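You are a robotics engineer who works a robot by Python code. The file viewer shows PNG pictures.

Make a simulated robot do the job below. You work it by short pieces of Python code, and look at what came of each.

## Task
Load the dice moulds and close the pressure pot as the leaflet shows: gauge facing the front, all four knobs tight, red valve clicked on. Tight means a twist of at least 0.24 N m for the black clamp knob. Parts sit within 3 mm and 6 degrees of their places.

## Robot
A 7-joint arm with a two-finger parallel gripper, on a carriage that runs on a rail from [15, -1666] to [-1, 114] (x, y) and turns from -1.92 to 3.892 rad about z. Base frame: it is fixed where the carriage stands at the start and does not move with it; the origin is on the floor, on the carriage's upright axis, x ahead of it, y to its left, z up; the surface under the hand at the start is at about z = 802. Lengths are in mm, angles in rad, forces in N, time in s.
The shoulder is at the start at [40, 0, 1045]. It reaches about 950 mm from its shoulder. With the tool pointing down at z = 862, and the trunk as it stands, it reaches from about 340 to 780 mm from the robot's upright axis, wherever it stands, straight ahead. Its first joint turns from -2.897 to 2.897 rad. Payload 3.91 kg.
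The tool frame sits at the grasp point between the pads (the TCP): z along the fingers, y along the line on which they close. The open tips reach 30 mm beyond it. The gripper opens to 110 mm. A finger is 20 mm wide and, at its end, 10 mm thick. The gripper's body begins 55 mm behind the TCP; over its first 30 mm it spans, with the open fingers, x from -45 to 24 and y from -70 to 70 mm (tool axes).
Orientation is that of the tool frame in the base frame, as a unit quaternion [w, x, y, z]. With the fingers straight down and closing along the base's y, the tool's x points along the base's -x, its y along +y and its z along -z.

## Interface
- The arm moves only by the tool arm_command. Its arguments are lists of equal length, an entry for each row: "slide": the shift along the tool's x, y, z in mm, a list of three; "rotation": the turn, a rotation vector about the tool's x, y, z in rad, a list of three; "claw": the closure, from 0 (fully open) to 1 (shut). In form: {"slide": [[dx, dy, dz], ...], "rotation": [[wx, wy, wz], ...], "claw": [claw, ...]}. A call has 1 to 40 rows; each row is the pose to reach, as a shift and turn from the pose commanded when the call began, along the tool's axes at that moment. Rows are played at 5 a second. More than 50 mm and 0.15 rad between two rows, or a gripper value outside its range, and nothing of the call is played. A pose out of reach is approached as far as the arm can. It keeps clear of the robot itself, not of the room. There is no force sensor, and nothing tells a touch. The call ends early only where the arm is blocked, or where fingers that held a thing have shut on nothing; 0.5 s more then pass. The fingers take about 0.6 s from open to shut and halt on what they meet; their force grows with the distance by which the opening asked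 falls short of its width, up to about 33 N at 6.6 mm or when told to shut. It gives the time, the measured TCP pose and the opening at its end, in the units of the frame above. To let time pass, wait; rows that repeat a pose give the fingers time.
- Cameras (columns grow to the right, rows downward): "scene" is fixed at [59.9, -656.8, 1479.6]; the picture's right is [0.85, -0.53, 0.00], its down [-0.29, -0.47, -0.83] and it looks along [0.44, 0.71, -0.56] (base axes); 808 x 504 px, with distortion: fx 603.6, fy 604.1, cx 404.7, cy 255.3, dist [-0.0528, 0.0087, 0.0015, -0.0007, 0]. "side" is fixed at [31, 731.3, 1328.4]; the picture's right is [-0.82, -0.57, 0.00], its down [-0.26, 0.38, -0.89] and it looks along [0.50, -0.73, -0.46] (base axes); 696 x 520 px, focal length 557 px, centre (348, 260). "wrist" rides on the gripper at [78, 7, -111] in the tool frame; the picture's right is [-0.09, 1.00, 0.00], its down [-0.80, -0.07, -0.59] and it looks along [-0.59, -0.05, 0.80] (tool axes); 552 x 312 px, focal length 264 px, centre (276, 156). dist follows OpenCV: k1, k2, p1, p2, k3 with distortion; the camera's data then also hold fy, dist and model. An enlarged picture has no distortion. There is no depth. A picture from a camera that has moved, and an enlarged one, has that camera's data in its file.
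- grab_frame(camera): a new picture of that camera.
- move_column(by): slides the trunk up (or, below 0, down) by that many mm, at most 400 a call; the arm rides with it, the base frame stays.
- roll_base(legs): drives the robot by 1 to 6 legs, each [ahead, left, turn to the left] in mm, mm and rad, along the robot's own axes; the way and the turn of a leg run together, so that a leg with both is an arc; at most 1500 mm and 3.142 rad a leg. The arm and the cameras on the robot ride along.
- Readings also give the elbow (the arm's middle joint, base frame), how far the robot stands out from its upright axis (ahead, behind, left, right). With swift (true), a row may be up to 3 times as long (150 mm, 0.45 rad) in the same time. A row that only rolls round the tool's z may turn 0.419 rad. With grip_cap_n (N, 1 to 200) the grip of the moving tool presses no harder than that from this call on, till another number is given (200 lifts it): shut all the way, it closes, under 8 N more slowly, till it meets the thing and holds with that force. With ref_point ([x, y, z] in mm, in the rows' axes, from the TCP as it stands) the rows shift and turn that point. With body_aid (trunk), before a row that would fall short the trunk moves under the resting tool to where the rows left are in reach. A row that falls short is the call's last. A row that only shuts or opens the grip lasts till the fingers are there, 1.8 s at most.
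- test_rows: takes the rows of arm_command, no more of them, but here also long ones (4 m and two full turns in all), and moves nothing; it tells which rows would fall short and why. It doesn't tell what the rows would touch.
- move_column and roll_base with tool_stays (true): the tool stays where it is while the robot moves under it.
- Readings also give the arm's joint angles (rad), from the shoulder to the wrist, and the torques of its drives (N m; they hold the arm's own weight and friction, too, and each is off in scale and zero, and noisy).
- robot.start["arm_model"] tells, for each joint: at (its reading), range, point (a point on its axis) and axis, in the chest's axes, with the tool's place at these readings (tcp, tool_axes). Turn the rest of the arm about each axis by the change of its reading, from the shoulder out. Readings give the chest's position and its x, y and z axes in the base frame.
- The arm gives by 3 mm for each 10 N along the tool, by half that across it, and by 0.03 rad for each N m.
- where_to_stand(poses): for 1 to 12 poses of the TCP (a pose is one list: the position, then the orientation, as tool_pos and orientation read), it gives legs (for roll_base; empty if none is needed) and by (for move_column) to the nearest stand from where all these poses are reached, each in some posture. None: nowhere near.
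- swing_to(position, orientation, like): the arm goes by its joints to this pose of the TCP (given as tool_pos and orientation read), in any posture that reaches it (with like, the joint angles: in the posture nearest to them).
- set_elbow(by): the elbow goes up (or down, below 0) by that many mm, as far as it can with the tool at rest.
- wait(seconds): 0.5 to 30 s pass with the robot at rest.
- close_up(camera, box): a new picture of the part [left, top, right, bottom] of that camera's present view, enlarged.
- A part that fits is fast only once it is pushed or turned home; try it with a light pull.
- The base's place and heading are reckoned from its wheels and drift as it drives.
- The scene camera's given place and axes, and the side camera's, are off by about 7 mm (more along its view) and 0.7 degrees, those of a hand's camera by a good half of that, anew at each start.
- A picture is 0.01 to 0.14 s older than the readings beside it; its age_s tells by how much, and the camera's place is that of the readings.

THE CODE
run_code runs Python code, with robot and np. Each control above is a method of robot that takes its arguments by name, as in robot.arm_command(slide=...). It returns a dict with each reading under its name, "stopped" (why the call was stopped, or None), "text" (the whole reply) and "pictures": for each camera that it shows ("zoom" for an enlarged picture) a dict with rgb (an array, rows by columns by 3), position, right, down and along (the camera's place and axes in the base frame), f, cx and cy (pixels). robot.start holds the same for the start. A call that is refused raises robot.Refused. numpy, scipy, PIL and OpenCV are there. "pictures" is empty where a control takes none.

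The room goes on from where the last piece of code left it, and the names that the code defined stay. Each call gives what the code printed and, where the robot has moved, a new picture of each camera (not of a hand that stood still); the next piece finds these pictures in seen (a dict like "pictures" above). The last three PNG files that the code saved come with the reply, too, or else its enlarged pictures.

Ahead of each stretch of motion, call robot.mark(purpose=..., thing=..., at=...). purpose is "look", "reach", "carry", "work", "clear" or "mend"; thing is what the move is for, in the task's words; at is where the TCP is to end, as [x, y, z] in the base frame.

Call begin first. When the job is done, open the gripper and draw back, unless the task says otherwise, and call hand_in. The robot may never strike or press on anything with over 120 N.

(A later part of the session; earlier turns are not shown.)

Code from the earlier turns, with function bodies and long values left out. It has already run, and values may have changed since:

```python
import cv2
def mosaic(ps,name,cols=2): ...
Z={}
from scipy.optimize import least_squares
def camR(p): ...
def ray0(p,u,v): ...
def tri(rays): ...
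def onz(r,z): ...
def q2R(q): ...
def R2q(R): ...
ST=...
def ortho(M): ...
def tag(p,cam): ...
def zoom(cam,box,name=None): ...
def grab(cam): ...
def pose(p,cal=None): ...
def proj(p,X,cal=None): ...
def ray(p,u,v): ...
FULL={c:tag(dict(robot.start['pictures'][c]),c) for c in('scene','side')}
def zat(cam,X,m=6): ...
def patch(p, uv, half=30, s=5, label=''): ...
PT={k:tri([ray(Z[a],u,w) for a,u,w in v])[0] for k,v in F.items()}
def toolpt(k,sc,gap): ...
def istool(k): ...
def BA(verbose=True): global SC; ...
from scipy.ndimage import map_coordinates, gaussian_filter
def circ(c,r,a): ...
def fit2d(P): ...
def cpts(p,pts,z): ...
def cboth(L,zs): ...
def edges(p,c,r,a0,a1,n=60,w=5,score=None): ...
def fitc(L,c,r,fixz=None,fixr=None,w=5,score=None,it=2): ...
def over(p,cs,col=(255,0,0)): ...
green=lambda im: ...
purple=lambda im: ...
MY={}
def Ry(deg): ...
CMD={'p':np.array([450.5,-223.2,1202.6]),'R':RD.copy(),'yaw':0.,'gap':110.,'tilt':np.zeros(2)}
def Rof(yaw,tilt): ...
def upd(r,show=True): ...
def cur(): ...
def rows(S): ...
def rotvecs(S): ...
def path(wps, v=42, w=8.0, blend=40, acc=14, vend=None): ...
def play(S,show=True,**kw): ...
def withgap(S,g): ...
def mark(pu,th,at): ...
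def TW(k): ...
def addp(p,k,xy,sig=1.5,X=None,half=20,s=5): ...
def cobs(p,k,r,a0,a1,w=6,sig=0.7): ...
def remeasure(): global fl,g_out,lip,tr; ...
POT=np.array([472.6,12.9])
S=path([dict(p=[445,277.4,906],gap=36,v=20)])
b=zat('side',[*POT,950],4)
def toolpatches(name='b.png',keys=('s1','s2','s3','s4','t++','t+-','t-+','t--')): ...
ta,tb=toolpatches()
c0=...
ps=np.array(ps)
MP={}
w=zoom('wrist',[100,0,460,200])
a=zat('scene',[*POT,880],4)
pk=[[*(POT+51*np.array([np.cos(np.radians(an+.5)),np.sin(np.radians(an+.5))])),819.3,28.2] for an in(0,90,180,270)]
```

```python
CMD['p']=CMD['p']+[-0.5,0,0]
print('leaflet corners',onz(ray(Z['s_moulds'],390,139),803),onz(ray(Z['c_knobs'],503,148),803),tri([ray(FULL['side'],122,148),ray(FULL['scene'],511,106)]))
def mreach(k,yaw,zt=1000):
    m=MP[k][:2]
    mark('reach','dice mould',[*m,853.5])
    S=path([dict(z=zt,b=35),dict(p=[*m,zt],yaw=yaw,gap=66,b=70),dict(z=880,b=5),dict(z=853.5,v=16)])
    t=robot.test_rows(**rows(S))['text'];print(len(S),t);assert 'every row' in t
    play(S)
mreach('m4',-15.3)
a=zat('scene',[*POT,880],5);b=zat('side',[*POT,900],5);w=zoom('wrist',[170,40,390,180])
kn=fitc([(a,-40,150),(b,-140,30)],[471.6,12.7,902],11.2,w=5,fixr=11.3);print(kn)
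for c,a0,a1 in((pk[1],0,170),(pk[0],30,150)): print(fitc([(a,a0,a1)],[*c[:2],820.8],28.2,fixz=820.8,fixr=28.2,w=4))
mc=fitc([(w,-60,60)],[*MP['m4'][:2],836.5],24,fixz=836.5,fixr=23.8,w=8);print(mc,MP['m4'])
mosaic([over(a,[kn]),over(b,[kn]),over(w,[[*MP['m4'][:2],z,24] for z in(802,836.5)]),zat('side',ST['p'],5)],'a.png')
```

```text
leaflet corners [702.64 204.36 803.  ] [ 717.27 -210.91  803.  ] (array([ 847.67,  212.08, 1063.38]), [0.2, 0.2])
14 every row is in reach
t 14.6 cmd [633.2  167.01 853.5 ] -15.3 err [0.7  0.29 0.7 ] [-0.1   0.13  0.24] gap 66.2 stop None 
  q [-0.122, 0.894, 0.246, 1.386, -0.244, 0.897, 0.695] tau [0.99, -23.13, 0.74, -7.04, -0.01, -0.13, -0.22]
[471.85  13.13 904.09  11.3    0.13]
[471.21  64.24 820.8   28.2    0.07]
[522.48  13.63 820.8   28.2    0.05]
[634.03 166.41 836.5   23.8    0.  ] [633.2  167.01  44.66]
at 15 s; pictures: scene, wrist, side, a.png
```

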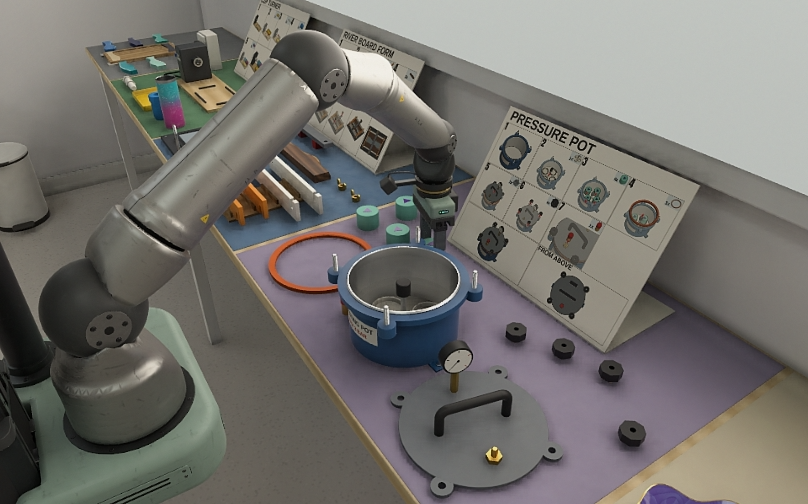

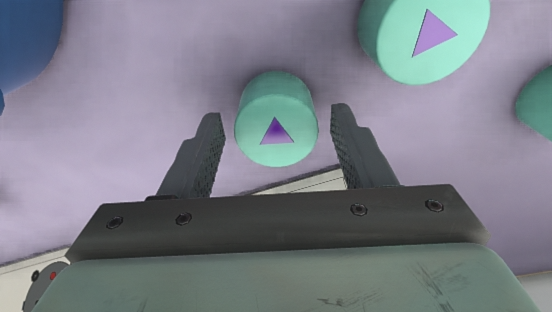

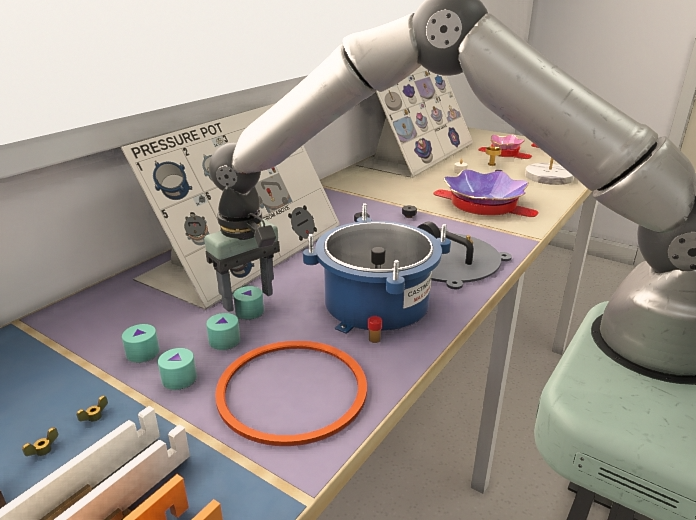

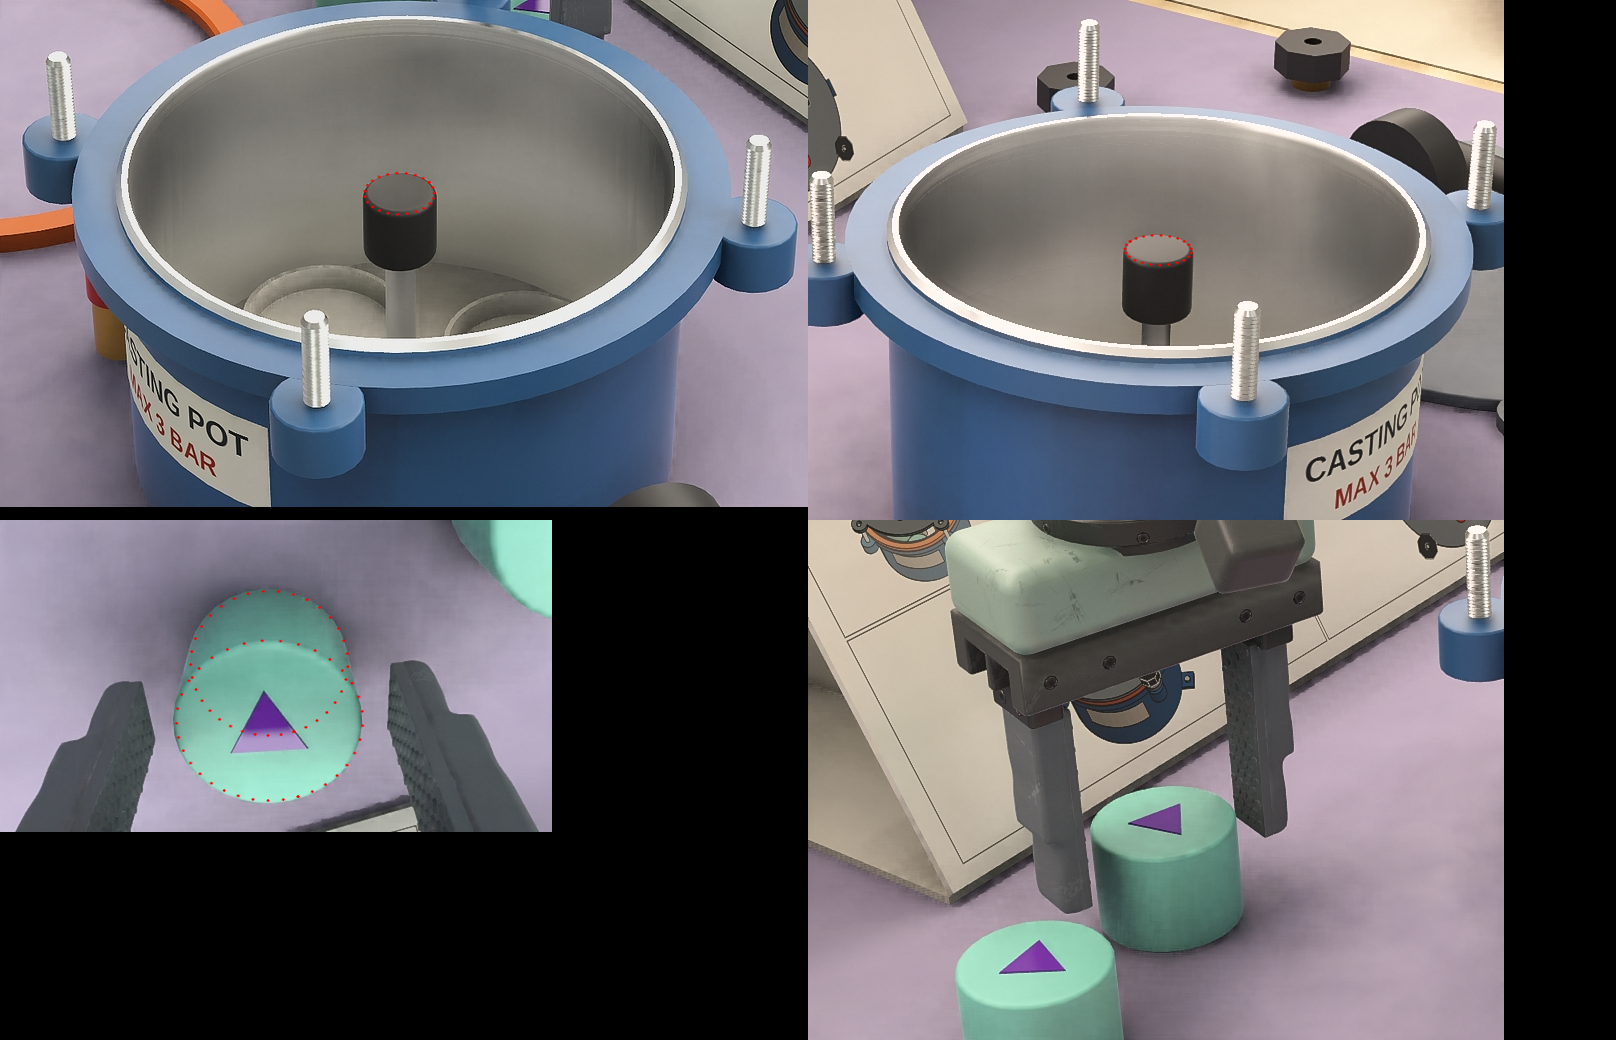

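```python
TRAY=np.array([471.7,13.1])
PK={an:TRAY+51*np.array([np.cos(np.radians(an+.45)),np.sin(np.radians(an+.45))]) for an in(0,90,180,270)}
def mcarry(an,yaw,zend,off=(0,0)):
    q=PK[an]+off
    mark('reach','dice mould',CMD['p'])
    play(withgap([],0),grip_cap_n=16)
    assert 43<ST['gap']<50
    mark('carry','dice mould',[*q,866])
    wp=[dict(z=1015,b=38),dict(p=[*q,1015],yaw=yaw,b=38),dict(z=890,v=32,b=3),dict(z=zend,v=7)]
    play(path(wp))
def tricen(w,c):
    g=np.arange(-15,15,.1);X,Y=np.meshgrid(g,g);P=np.stack([X+c[0],Y+c[1],np.full_like(X,c[2])],-1);uv=proj(w,P)
    im=w['rgb'].astype(float)
    v=map_coordinates(im[...,0]-im[...,1],[uv[...,1]-.5,uv[...,0]-.5],order=1)>-3
    z=(X+1j*Y)[v];m=z.mean();return np.array([c[0]+m.real,c[1]+m.imag,np.degrees(np.angle(((z-m)**3).sum()))/3])
print(tricen(w,[*MP['m4'][:2],838.7]))
mcarry(0,0.5,879)
a=zat('scene',[*PK[0],850],6);w=zoom('wrist',[120,0,440,180])
pk=[[*PK[an],820.8,28.2] for an in PK]
print(tricen(w,[*PK[0],838.7+25]),PK[0])
mosaic([over(a,pk+[[*PK[0],z,24] for z in(827,861.5)]),over(w,pk+[[*PK[0],z,24] for z in(827,861.5)])],'a.png')
ta,tb=toolpatches(keys=('s1','s2','s3','s4'))
```

```text
[632.79 166.61  44.49]
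t 15.7 cmd [633.2  167.01 853.5 ] -15.3 err [0.8  0.29 0.6 ] [-0.08  0.24 -0.1 ] gap 47.6 stop None 
  q [-0.124, 0.894, 0.244, 1.386, -0.243, 0.897, 0.702] tau [0.27, -23.97, 0.72, -6.83, -0.07, -0.06, -0.17]
t 19.2 cmd [522.7  13.5 879. ] 0.5 err [1.  2.8 0.5] [ 0.   -0.11 -0.04] gap 47.6 stop None 
  q [0.183, 0.576, 0.269, 1.925, -0.236, 0.668, 0.222] tau [0.63, -18.84, 0.48, -5.95, -0.1, 0.04, -0.16]
[522.84  14.7  -59.64] [522.7  13.5]
at 19 s; pictures: scene, wrist, side, a.png, b.png
```

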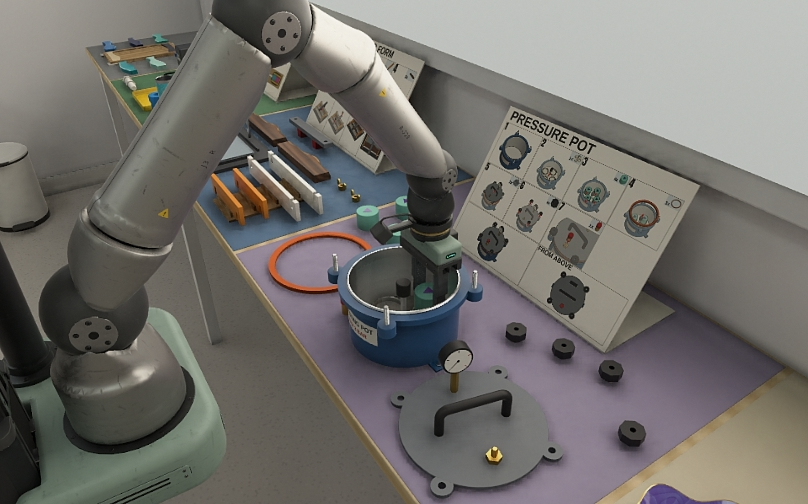

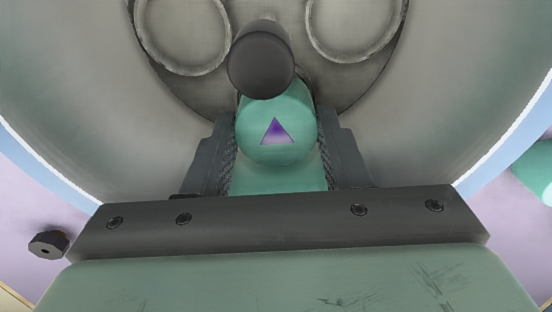

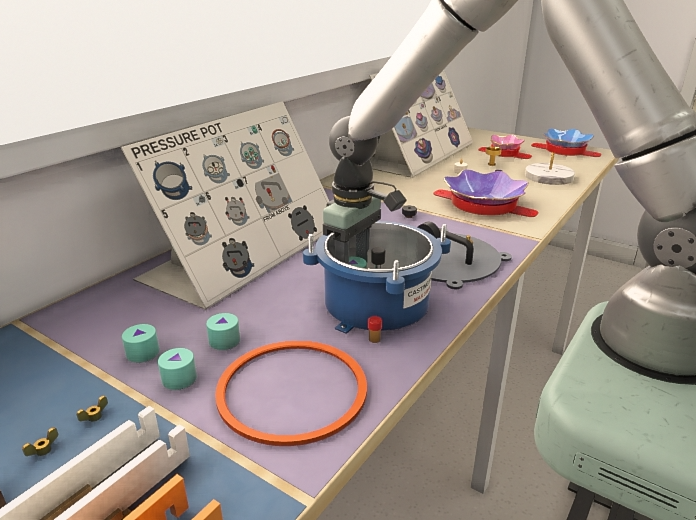

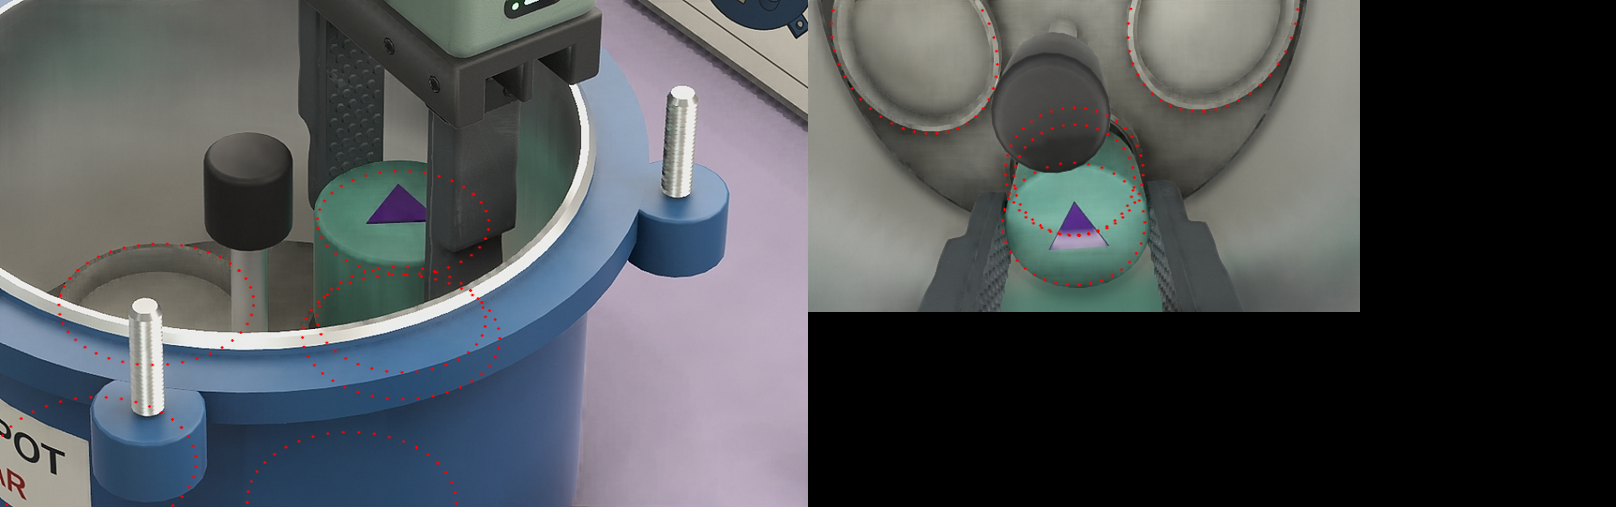

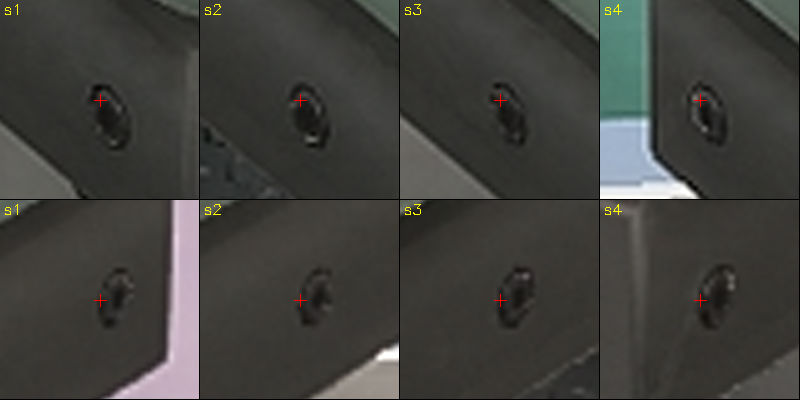

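```python
def truetool(cams=('scene','side'),show=None):
    E=[];ims=[]
    an=np.linspace(0,2*np.pi,32,endpoint=False)
    for cam in cams:
        p=zat(cam,ST['p']+[0,0,60],6);g=np.log(gaussian_filter(p['rgb'].astype(float).mean(2),0.7)+10)
        o,_=pose(p)
        for k in('s1','s2','s3','s4'):
            X=TW(k);d=o-X
            if d@ST['R'][:,0]/np.linalg.norm(d)<0.2: continue
            def ring(r): return proj(p,X+r*(np.outer(np.cos(an),ST['R'][:,1])+np.outer(np.sin(an),ST['R'][:,2])))
            t=np.arange(-12,12.1,.33);U,V=np.meshgrid(t,t)
            def val(r):
                q=ring(r);return map_coordinates(g,[V[...,None]+q[:,1]-.5,U[...,None]+q[:,0]-.5],order=1,mode='nearest')
            sc=np.clip(val(3.0)-val(2.3),-.1,.3).mean(-1)-val(3.2).std(-1)
            i=np.unravel_index(sc.argmax(),sc.shape);uv=proj(p,X)+[U[i],V[i]]
            ims.append(patch(p,uv,20,4,'%s %.2f'%(k,sc[i])))
            if sc[i]>0.06: E.append((p,X,uv))
    if show and ims: mosaic(ims,show,4)
    if not E: return None
    s=least_squares(lambda x:np.r_[np.concatenate([proj(p,X+x)-uv for p,X,uv in E]),(ST['p']+x-(CMD['p']+ST['p'])/2)/1.5],np.zeros(3),loss='cauchy',f_scale=1)
    print('  true tool - cmd',ST['p']+s.x-CMD['p'],'n',[e[0]['cam'][:2] for e in E],'res',np.abs(s.fun[:-3]).max().round(1))
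    return ST['p']+s.x
truetool(show='b.png')
mark('carry','dice mould',[*PK[0],866])
play(path([dict(p=[*(PK[0]+[-.3,-1.1]),876],v=5,b=1),dict(z=865.5,v=5)]))
truetool()
a=zat('scene',[*PK[0],850],6);w=zoom('wrist',[120,0,440,180])
print(tricen(w,[*PK[0],851]),PK[0])
mosaic([over(a,[[*PK[0],848.8,24]]),over(w,pk+[[*PK[0],848.8,24]])],'a.png')
```

```text
true tool - cmd [0.68 1.12 0.2 ] n ['sc', 'sc', 'sc', 'sc', 'si', 'si', 'si', 'si'] res 0.3
t 20.0 cmd [522.4  12.4 865.5] 0.5 err [-0.1  1.   0.6] [ 0.   -0.11 -0.04] gap 47.6 stop None 
  q [0.18, 0.599, 0.258, 1.934, -0.244, 0.639, 0.223] tau [1.38, -19.29, 0.25, -5.34, -0.01, 0.0, -0.23]
  true tool - cmd [-0.39 -0.08  0.5 ] n ['sc', 'sc', 'sc', 'sc', 'si', 'si', 'si', 'si'] res 0.4
[519.18  12.4  -48.1 ] [522.7  13.5]
at 20 s; pictures: scene, wrist, side, b.png, a.png
```

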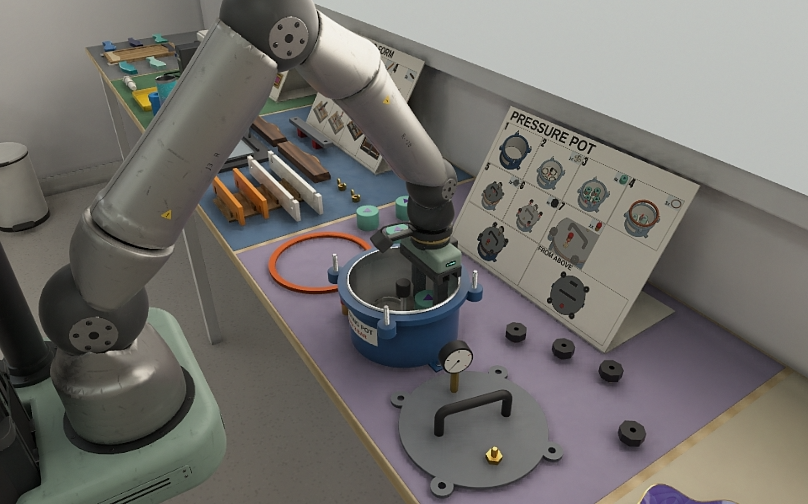

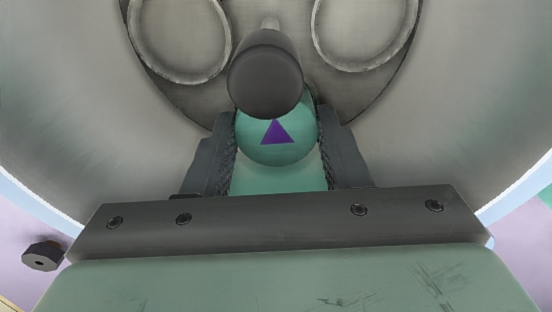

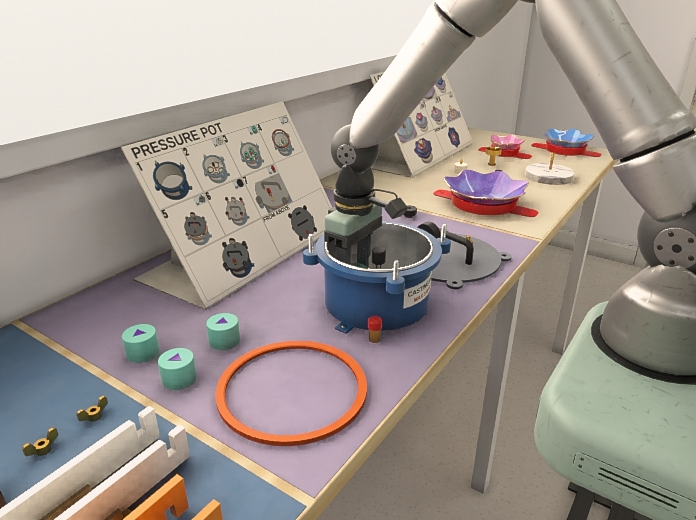

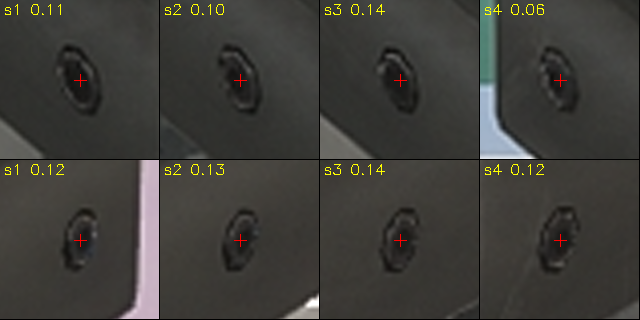

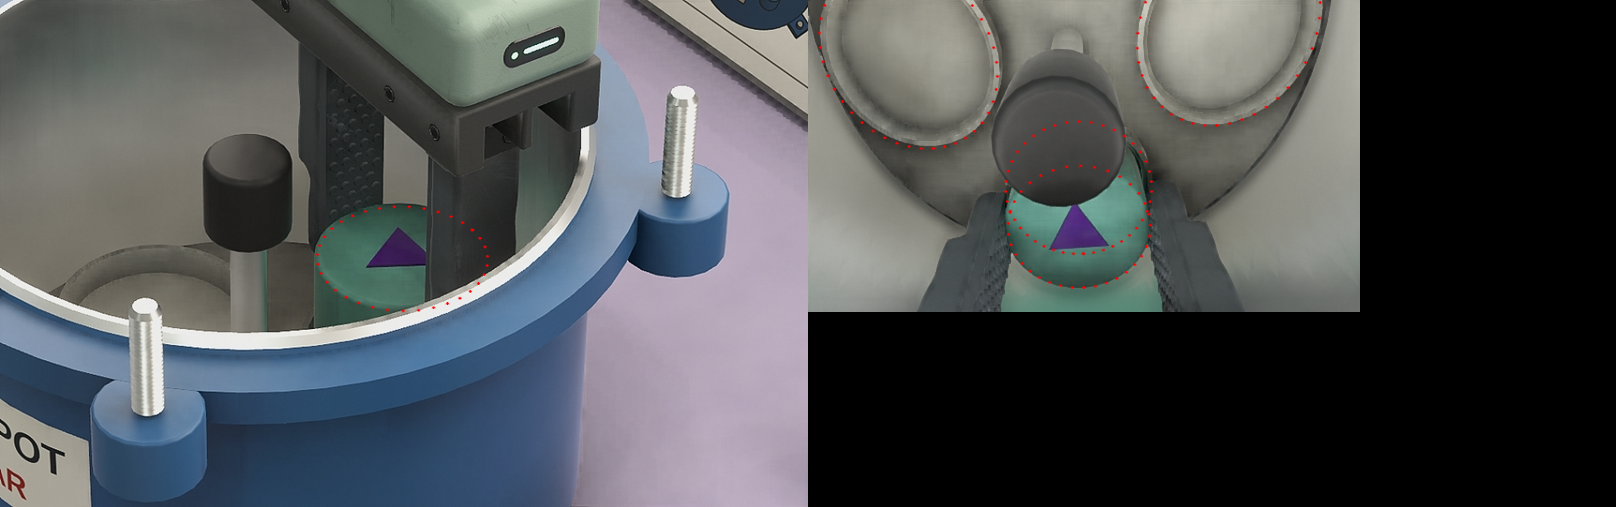

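```python
def release(g=57,th='dice mould'):
    mark('clear',th,CMD['p']);play(withgap([],g))
def traypos():
    a=zat('scene',[*POT,880],5);b=zat('side',[*POT,900],5)
    kn=fitc([(a,-40,150),(b,-140,30)],[*TRAY,904],11.2,w=5,fixr=11.3);print('tray knob',kn);return a,b,kn
release();mreach('m3',9.5)
truetool()
a,b,kn=traypos();w=zoom('wrist',[170,40,390,180])
print(tricen(w,[*MP['m3'][:2],838.7]),MP['m3'])
mosaic([over(a,[kn,[*PK[0],848.8,24]]),over(b,[kn])],'a.png')
```

```text
t 20.6 cmd [522.4  12.4 865.5] 0.5 err [0.3 0.6 0.7] [ 0.   -0.11 -0.04] gap 56.6 stop None 
  q [0.182, 0.6, 0.258, 1.932, -0.244, 0.639, 0.223] tau [0.26, -18.31, 0.6, -5.31, -0.03, -0.1, -0.17]
15 every row is in reach
t 24.1 cmd [606.52 251.41 853.5 ] 9.5 err [-0.12 -0.21  0.  ] [-0.01  0.11 -0.1 ] gap 65.9 stop None 
  q [-0.209, 0.913, 0.342, 1.372, -0.34, 0.918, 0.473] tau [1.06, -23.6, 1.07, -6.44, 0.08, -0.14, -0.23]
  true tool - cmd [-0.32 -0.67 -0.72] n ['sc', 'sc', 'sc', 'sc', 'si', 'si', 'si', 'si'] res 0.5
tray knob [471.37  12.66 904.05  11.3    0.15]
[606.82 250.82 -50.69] [606.52 251.41 -50.52]
at 24 s; pictures: scene, wrist, side, a.png
```

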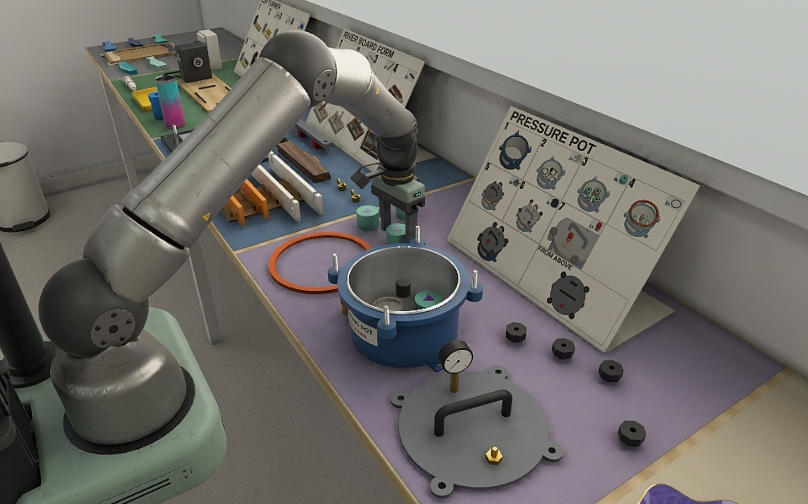

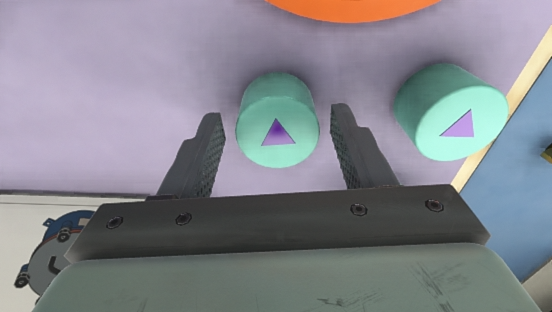

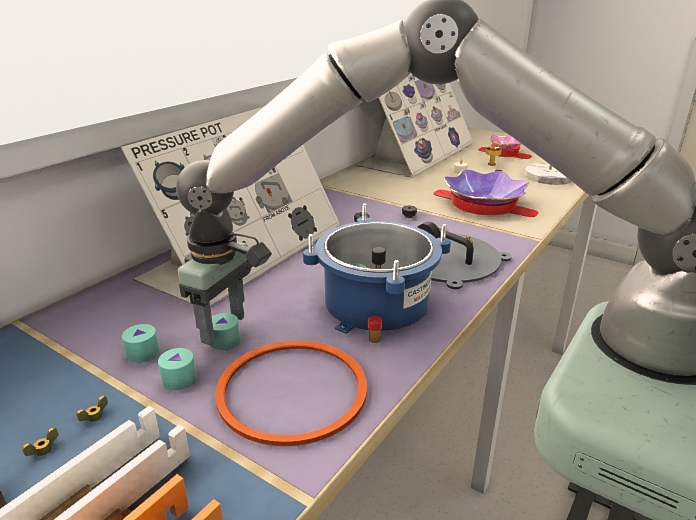

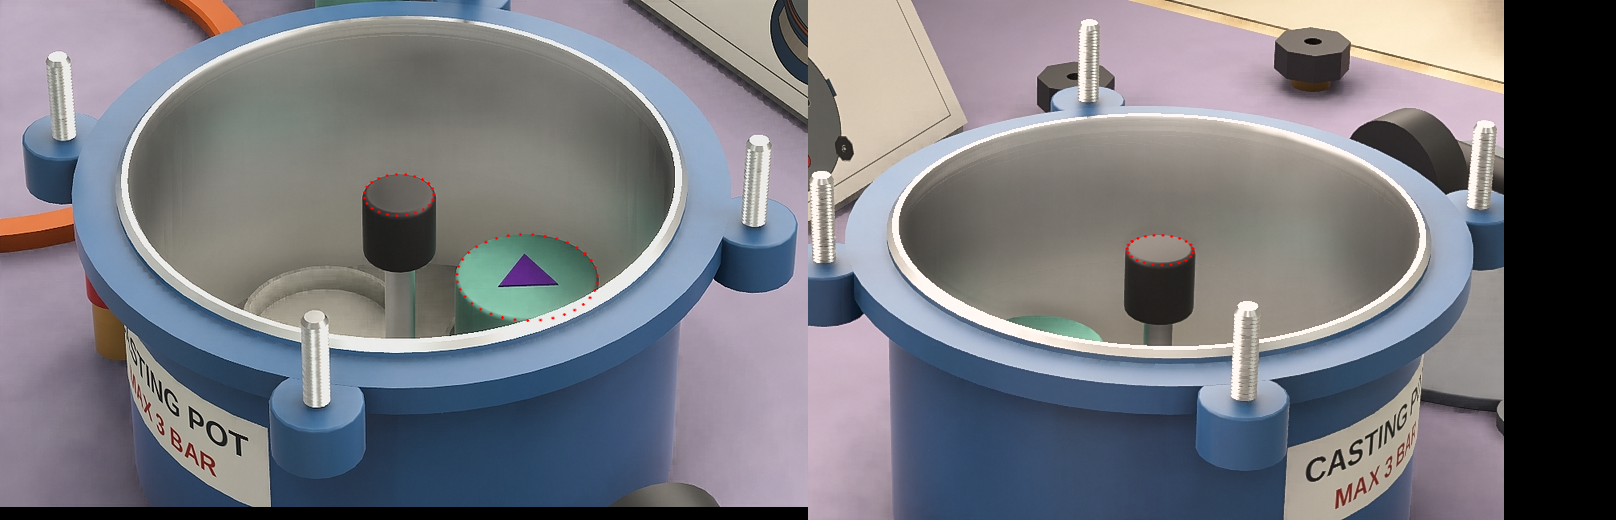

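```python
TRAY=np.array([471.3,12.65])
PK={an:TRAY+51*np.array([np.cos(np.radians(an+.3)),np.sin(np.radians(an+.3))]) for an in(0,90,180,270)}
mcarry(180,0.5,879,off=(0.4,0))
def mcheck(an,name='a.png'):
    t=truetool();w=zoom('wrist',[140,20,420,178]);yw=CMD['yaw']
    dz=CMD['p'][2]-853.5
    m=tricen(w,[*CMD['p'][:2],838.7+dz]);print('mould',m,'pocket',PK[an])
    c=fitc([(w,yw+100,yw+260)],[*PK[an],820.8],28.2,fixz=820.8,fixr=28.3,w=5);print('pocket seen',c)
    big=lambda im:cv2.resize(im,None,fx=1.5,fy=1.5,interpolation=cv2.INTER_CUBIC)
    mosaic([big(w['rgb']),big(over(w,[c,[*m[:2],802+dz,24]]))],name)
mcheck(180)
```

```text
t 25.4 cmd [606.52 251.41 853.5 ] 9.5 err [-0.22 -0.51  0.1 ] [-0.01  0.11 -0.1 ] gap 47.9 stop None 
  q [-0.209, 0.911, 0.342, 1.372, -0.34, 0.92, 0.473] tau [0.38, -23.45, 1.7, -6.59, -0.09, -0.07, -0.13]
t 29.3 cmd [420.7   12.38 879.  ] 0.5 err [-0.1   0.82  0.7 ] [-0.    0.23  0.19] gap 47.9 stop None 
  q [0.208, 0.394, 0.274, 2.262, -0.215, 0.513, 0.223] tau [0.94, -14.73, -0.12, -4.97, 0.04, -0.07, -0.25]
  true tool - cmd [0.5  0.05 0.92] n ['sc', 'sc', 'sc', 'si', 'si', 'si', 'si'] res 1.2
mould [419.26  12.56  -1.32] pocket [420.3   12.38]
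pocket seen [420.44  13.49 820.8   28.3    0.31]
at 29 s; pictures: scene, wrist, side, a.png
```

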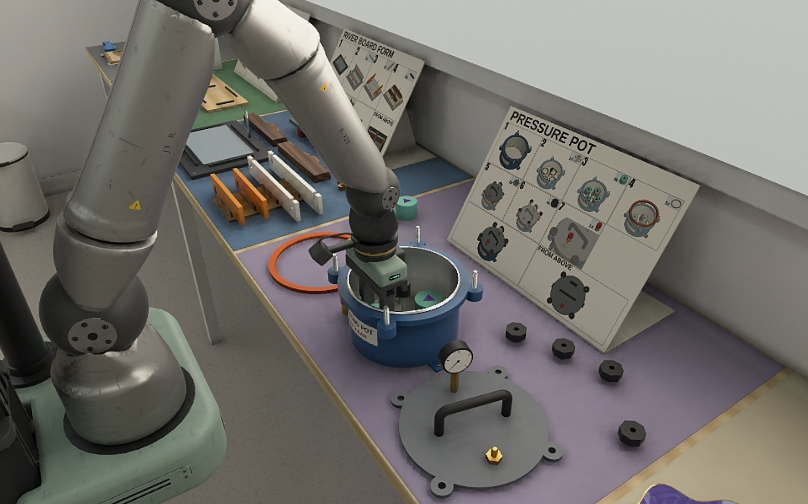

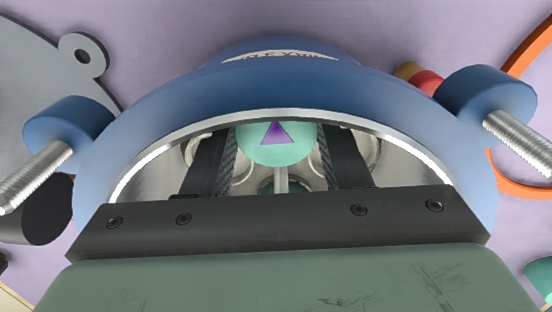

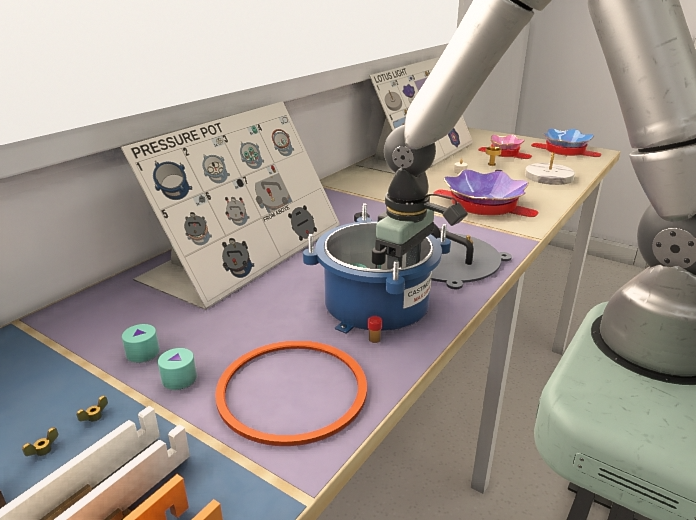

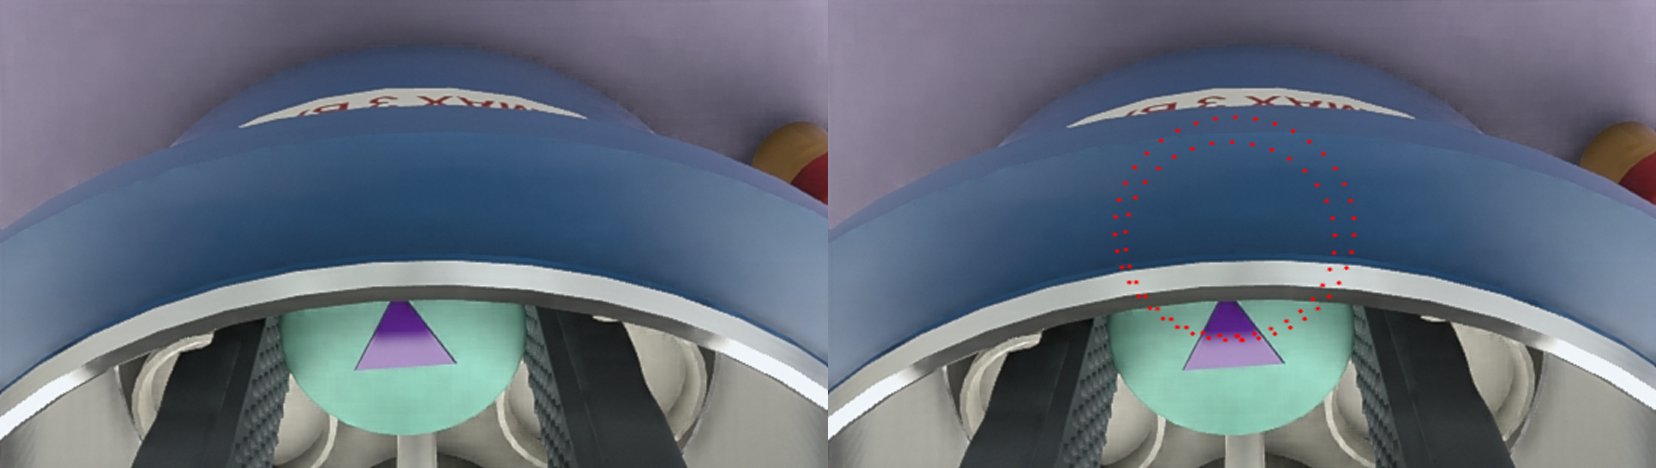

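```python
def mlower(xy):
    mark('carry','dice mould',[*xy,865.5])
    play(path([dict(p=[*xy,876],v=5,b=1),dict(z=865,v=5)]))
    t=truetool();t=ST['p'] if t is None else t
    assert t[2]<867.3 and ST['p'][2]<868
mlower([420.4,12.4])
release();mreach('m1',-56.0)
truetool()
a,b,kn=traypos();w=zoom('wrist',[170,40,390,180])
print(tricen(w,[*MP['m1'][:2],838.7]),MP['m1'])
mosaic([over(a,[kn,[*PK[0],848.8,24],[*PK[90],820.8,28.2]]),over(b,[kn,[*PK[180],848.8,24]])],'a.png')
print(fitc([(a,0,170)],[*PK[90],820.8],28.2,fixz=820.8,fixr=28.2,w=4),PK[90])
```

```text
t 30.2 cmd [420.4  12.4 865. ] 0.5 err [-0.7  0.3  1.6] [-0.12  0.23  0.07] gap 47.9 stop None 
  q [0.194, 0.426, 0.257, 2.269, -0.234, 0.475, 0.239] tau [0.18, -14.79, -0.01, -3.35, -0.04, -0.06, -0.21]
  true tool - cmd [-0.46 -1.1   1.1 ] n ['sc', 'sc', 'sc', 'sc', 'si', 'si', 'si', 'si'] res 0.7
t 30.9 cmd [420.4  12.4 865. ] 0.5 err [-0.7  0.5  1.2] [-0.12  0.23  0.19] gap 56.5 stop None 
  q [0.192, 0.426, 0.255, 2.269, -0.234, 0.473, 0.241] tau [0.38, -14.0, 0.06, -5.0, 0.01, -0.04, -0.25]
20 every row is in reach
t 35.3 cmd [686.57 345.5  853.5 ] -56.0 err [-1.97  2.4   0.3 ] [-0.1   0.05  0.05] gap 65.8 stop None 
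  q [-0.454, 1.295, 0.162, 0.536, -0.161, 1.319, 1.513] tau [0.71, -28.46, -0.06, -7.81, -0.05, -0.18, -0.2]
  true tool - cmd [-0.76  1.59 -0.63] n ['si', 'si', 'si', 'si'] res 0.5
tray knob [471.31  12.62 904.07  11.3    0.14]
[687.22 346.01 -25.86] [686.57 345.5  -25.77]
[470.8   63.74 820.8   28.2    0.05] [471.03  63.65]
at 35 s; pictures: scene, wrist, side, a.png
```

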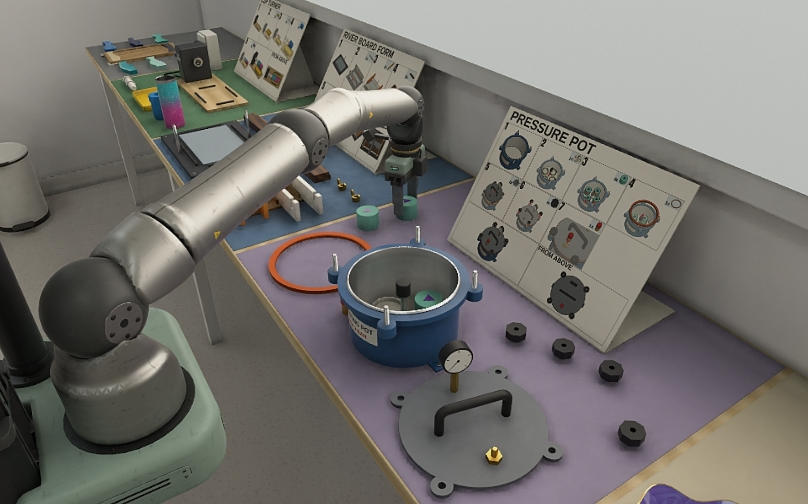

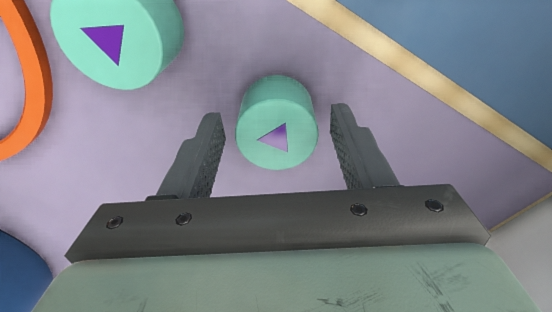

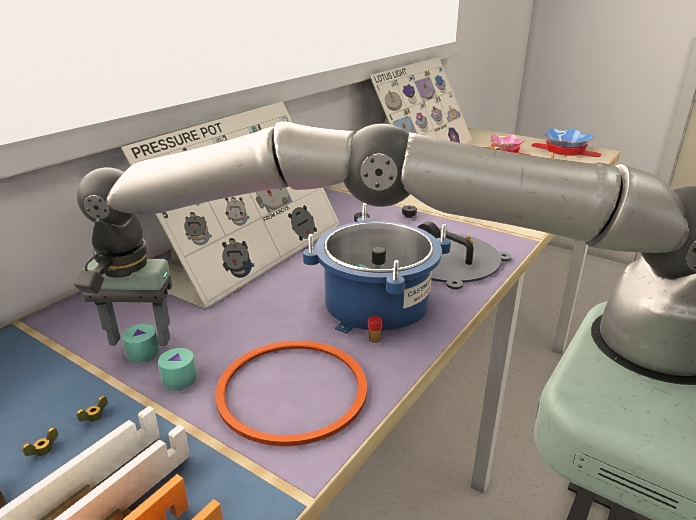

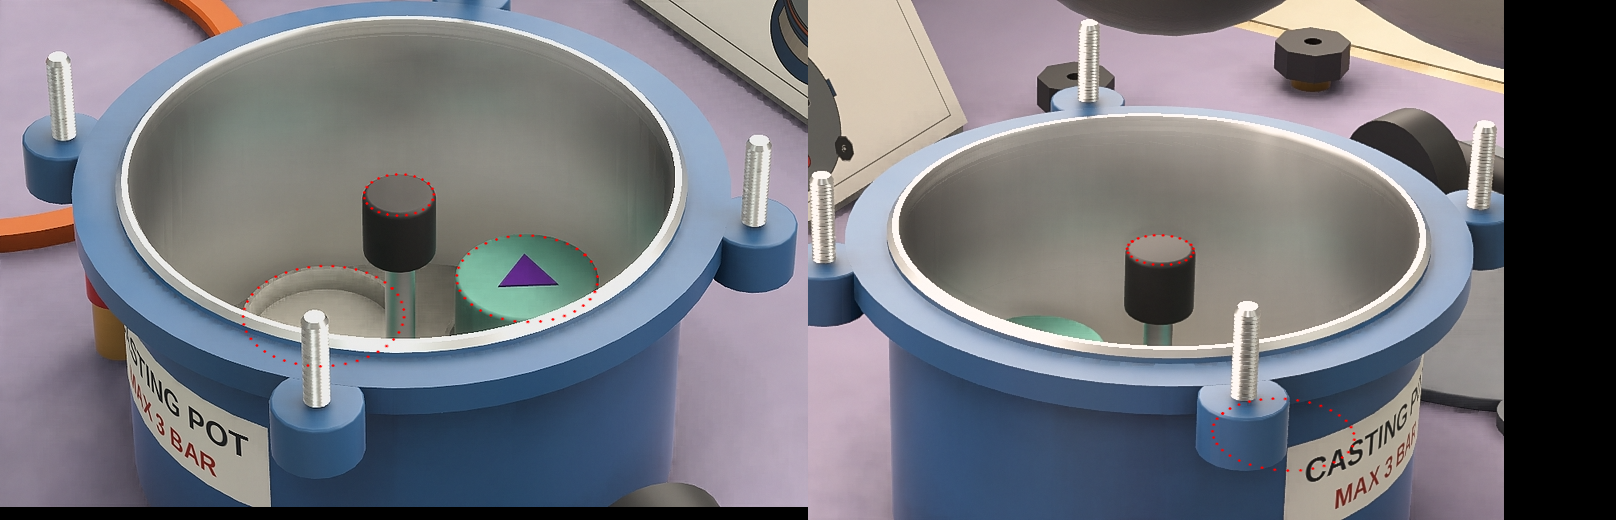

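```python
HE=[]
def headd(w): HE.append((w['tR'].T@(w['position']-w['tp']),w['tR'].T@w['R0']))
for x in (Z['w0'],Z['w_g1'],w): headd(x)
def wfix(w,p=None,R=None):
    p=CMD['p'] if p is None else p;R=CMD['R'] if R is None else R
    w=dict(w);w['position']=p+R@np.mean([h[0] for h in HE],0);w['R0']=R@ortho(np.mean([h[1] for h in HE],0));return w
print([h[0] for h in HE])
print('in hand',CMD['R'].T[:2,:2]@(tricen(wfix(w),[*MP['m1'][:2],839])[:2]-CMD['p'][:2]))
def mcarry(an,yaw,zend,off=(0,0)):
    q=PK[an]+off
    wp=[dict(z=900,b=25),dict(p=[*(CMD['p'][:2]*.6+q*.4),1015],yaw=CMD['yaw']*.6+yaw*.4,b=60),dict(p=[*q,1015],yaw=yaw,b=38),dict(z=890,v=32,b=3),dict(z=zend,v=7)]
    t=robot.test_rows(**rows(path(wp)))['text'];assert 'every row' in t,t
    mark('reach','dice mould',CMD['p'])
    play(withgap([],0),grip_cap_n=16)
    assert 43<ST['gap']<50
    mark('carry','dice mould',[*q,866])
    play(path(wp))
mcarry(270,-89.6,879,off=(0.2,1.6))
def mcheck(an,name='a.png'):
    t=truetool();w=zoom('wrist',[140,20,420,178]);headd(w);w=wfix(w);yw=CMD['yaw']
    dz=CMD['p'][2]-853.5
    m=fitc([(w,yw-60,yw+60)],[*CMD['p'][:2],836.8+dz],24,fixz=836.8+dz,fixr=24,w=8);print('mould',m,'pocket',PK[an])
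    cs=[]
    for an2 in (0,180):
        c=fitc([(w,yw-100,yw+100)],[*PK[an2],849],24,fixz=849,fixr=24,w=8,score=green);print(an2,'seen - model',c[:2]-PK[an2]);cs.append(c)
    big=lambda im:cv2.resize(im,None,fx=1.5,fy=1.5,interpolation=cv2.INTER_CUBIC)
    mosaic([big(w['rgb']),big(over(w,cs+[m,[*PK[an],820.8,28.2],[*m[:2],802+dz,24]]))],name)
mcheck(270)
```

```text
[array([  77.42,    7.75, -112.2 ]), array([  76.71,    7.05, -111.6 ]), array([  76.22,    8.66, -111.09])]
in hand [-2.6  0.2]
t 36.9 cmd [686.57 345.5  853.5 ] -56.0 err [-1.97  2.3   0.4 ] [-0.1   0.05  0.05] gap 47.6 stop None 
  q [-0.452, 1.293, 0.162, 0.538, -0.161, 1.319, 1.513] tau [0.82, -28.08, 0.78, -7.76, -0.04, 0.0, -0.23]
t 41.3 cmd [471.77 -36.75 879.  ] -89.6 err [-0.87  0.15 -1.3 ] [ 0.24  0.08 -0.08] gap 47.1 stop None 
  q [0.091, 0.473, 0.007, 2.101, 0.0, 0.569, 1.48] tau [0.5, -16.69, -0.48, -5.08, 0.1, 0.02, -0.23]
  true tool - cmd [-0.5   0.18 -1.29] n ['si', 'si', 'si', 'si'] res 0.2
mould [472.53 -39.37 862.3   24.     0.24] pocket [471.57 -38.35]
0 seen - model [ 0.82 -2.42]
180 seen - model [ 1.   -2.27]
at 41 s; pictures: scene, wrist, side, a.png
```

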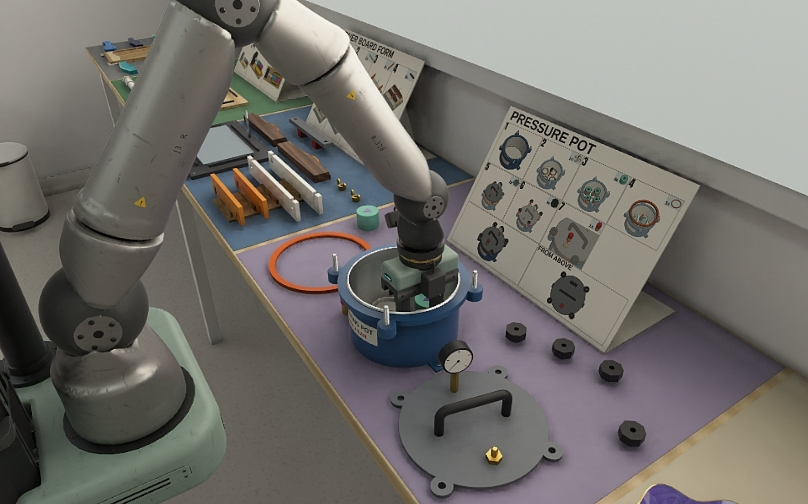

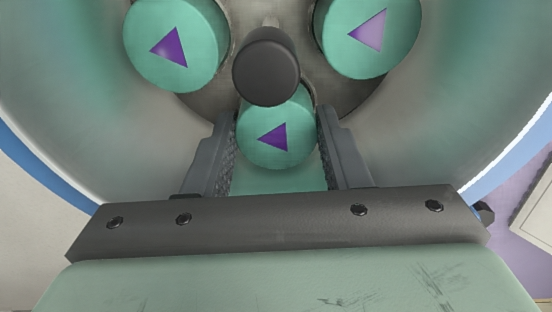

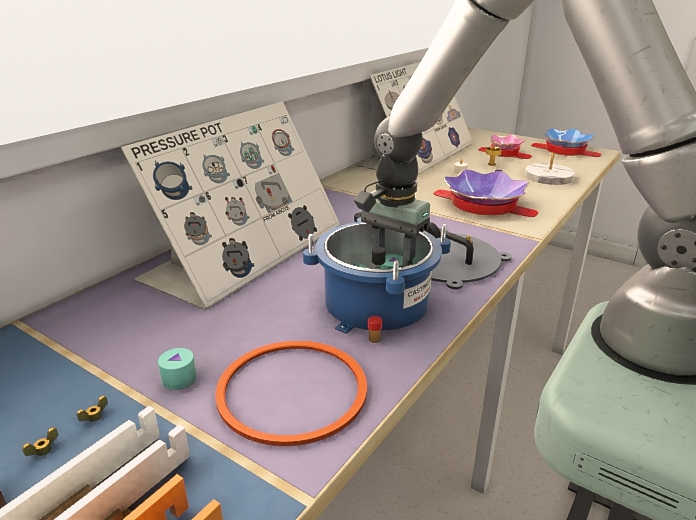

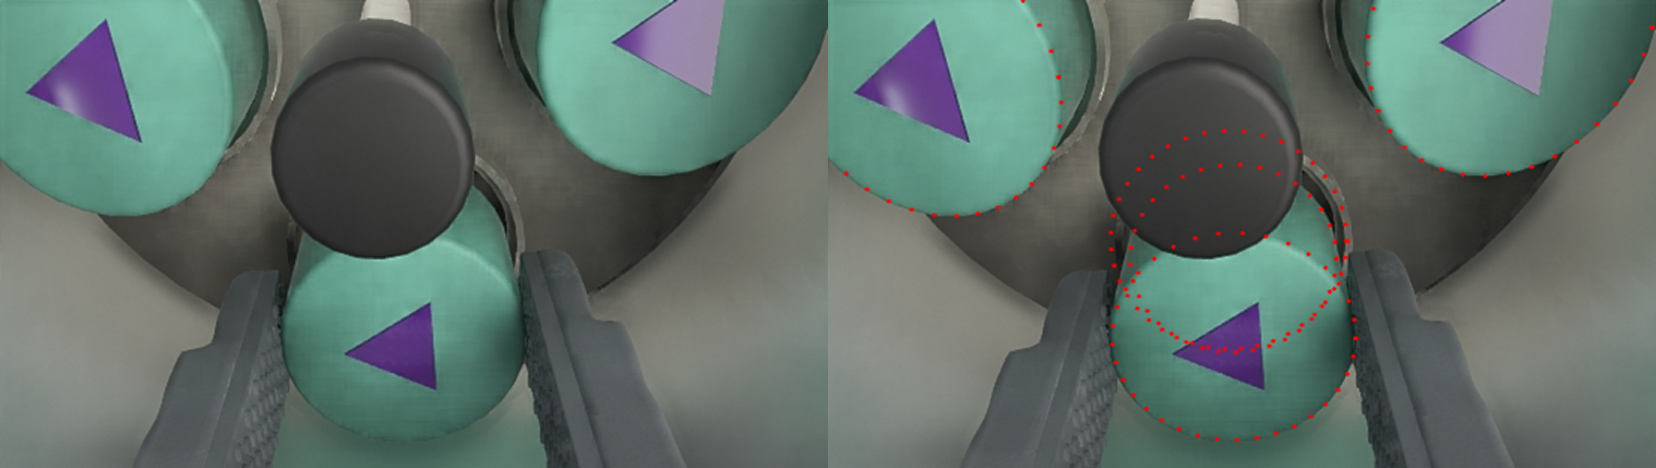

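```python
mlower([471.8,-36.8])
release();mreach('m2',-86.9)
truetool()
a,b,kn=traypos();w=zoom('wrist',[170,40,390,180]);headd(w)
print('in hand',CMD['R'].T[:2,:2]@(tricen(wfix(w),[*MP['m2'][:2],839])[:2]-CMD['p'][:2]))
print(fitc([(a,0,170)],[*PK[90],820.8],28.2,fixz=820.8,fixr=28.2,w=4),PK[90])
mosaic([over(a,[kn,[*PK[0],848.8,24],[*PK[90],820.8,28.2]]),over(b,[kn,[*PK[270],848.8,24]])],'a.png')
```

```text
t 42.2 cmd [471.8 -36.8 865. ] -89.6 err [-1.   1.2  1.1] [ 0.16  0.16 -0.08] gap 47.1 stop None 
  q [0.089, 0.501, 0.003, 2.101, 0.0, 0.539, 1.48] tau [0.04, -15.34, -1.61, -4.71, -0.08, -0.13, -0.14]
  true tool - cmd [-0.34  0.42  0.64] n ['si', 'si', 'si', 'si'] res 0.3
t 42.7 cmd [471.8 -36.8 865. ] -89.6 err [-0.4 -0.9 -0.9] [ 0.16  0.16 -0.08] gap 57.3 stop None 
  q [0.087, 0.503, 0.003, 2.103, 0.0, 0.538, 1.48] tau [1.7, -17.08, -0.64, -4.65, -0.02, -0.06, -0.21]
19 every row is in reach
t 47.0 cmd [592.36 353.88 853.5 ] -86.9 err [ 0.74  2.12 -1.2 ] [-0.    0.16  0.14] gap 66.2 stop None 
  q [-0.511, 0.986, 0.11, 1.171, -0.108, 0.991, 2.147] tau [1.07, -24.36, 0.09, -7.3, -0.19, 0.07, -0.22]
  true tool - cmd [ 1.32  1.74 -1.66] n ['si', 'si', 'si', 'si'] res 1.0
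tray knob [471.35  12.65 904.08  11.3    0.15]
in hand [-2.29 -0.84]
[470.78  63.73 820.8   28.2    0.04] [471.03  63.65]
at 47 s; pictures: scene, wrist, side, a.png
```

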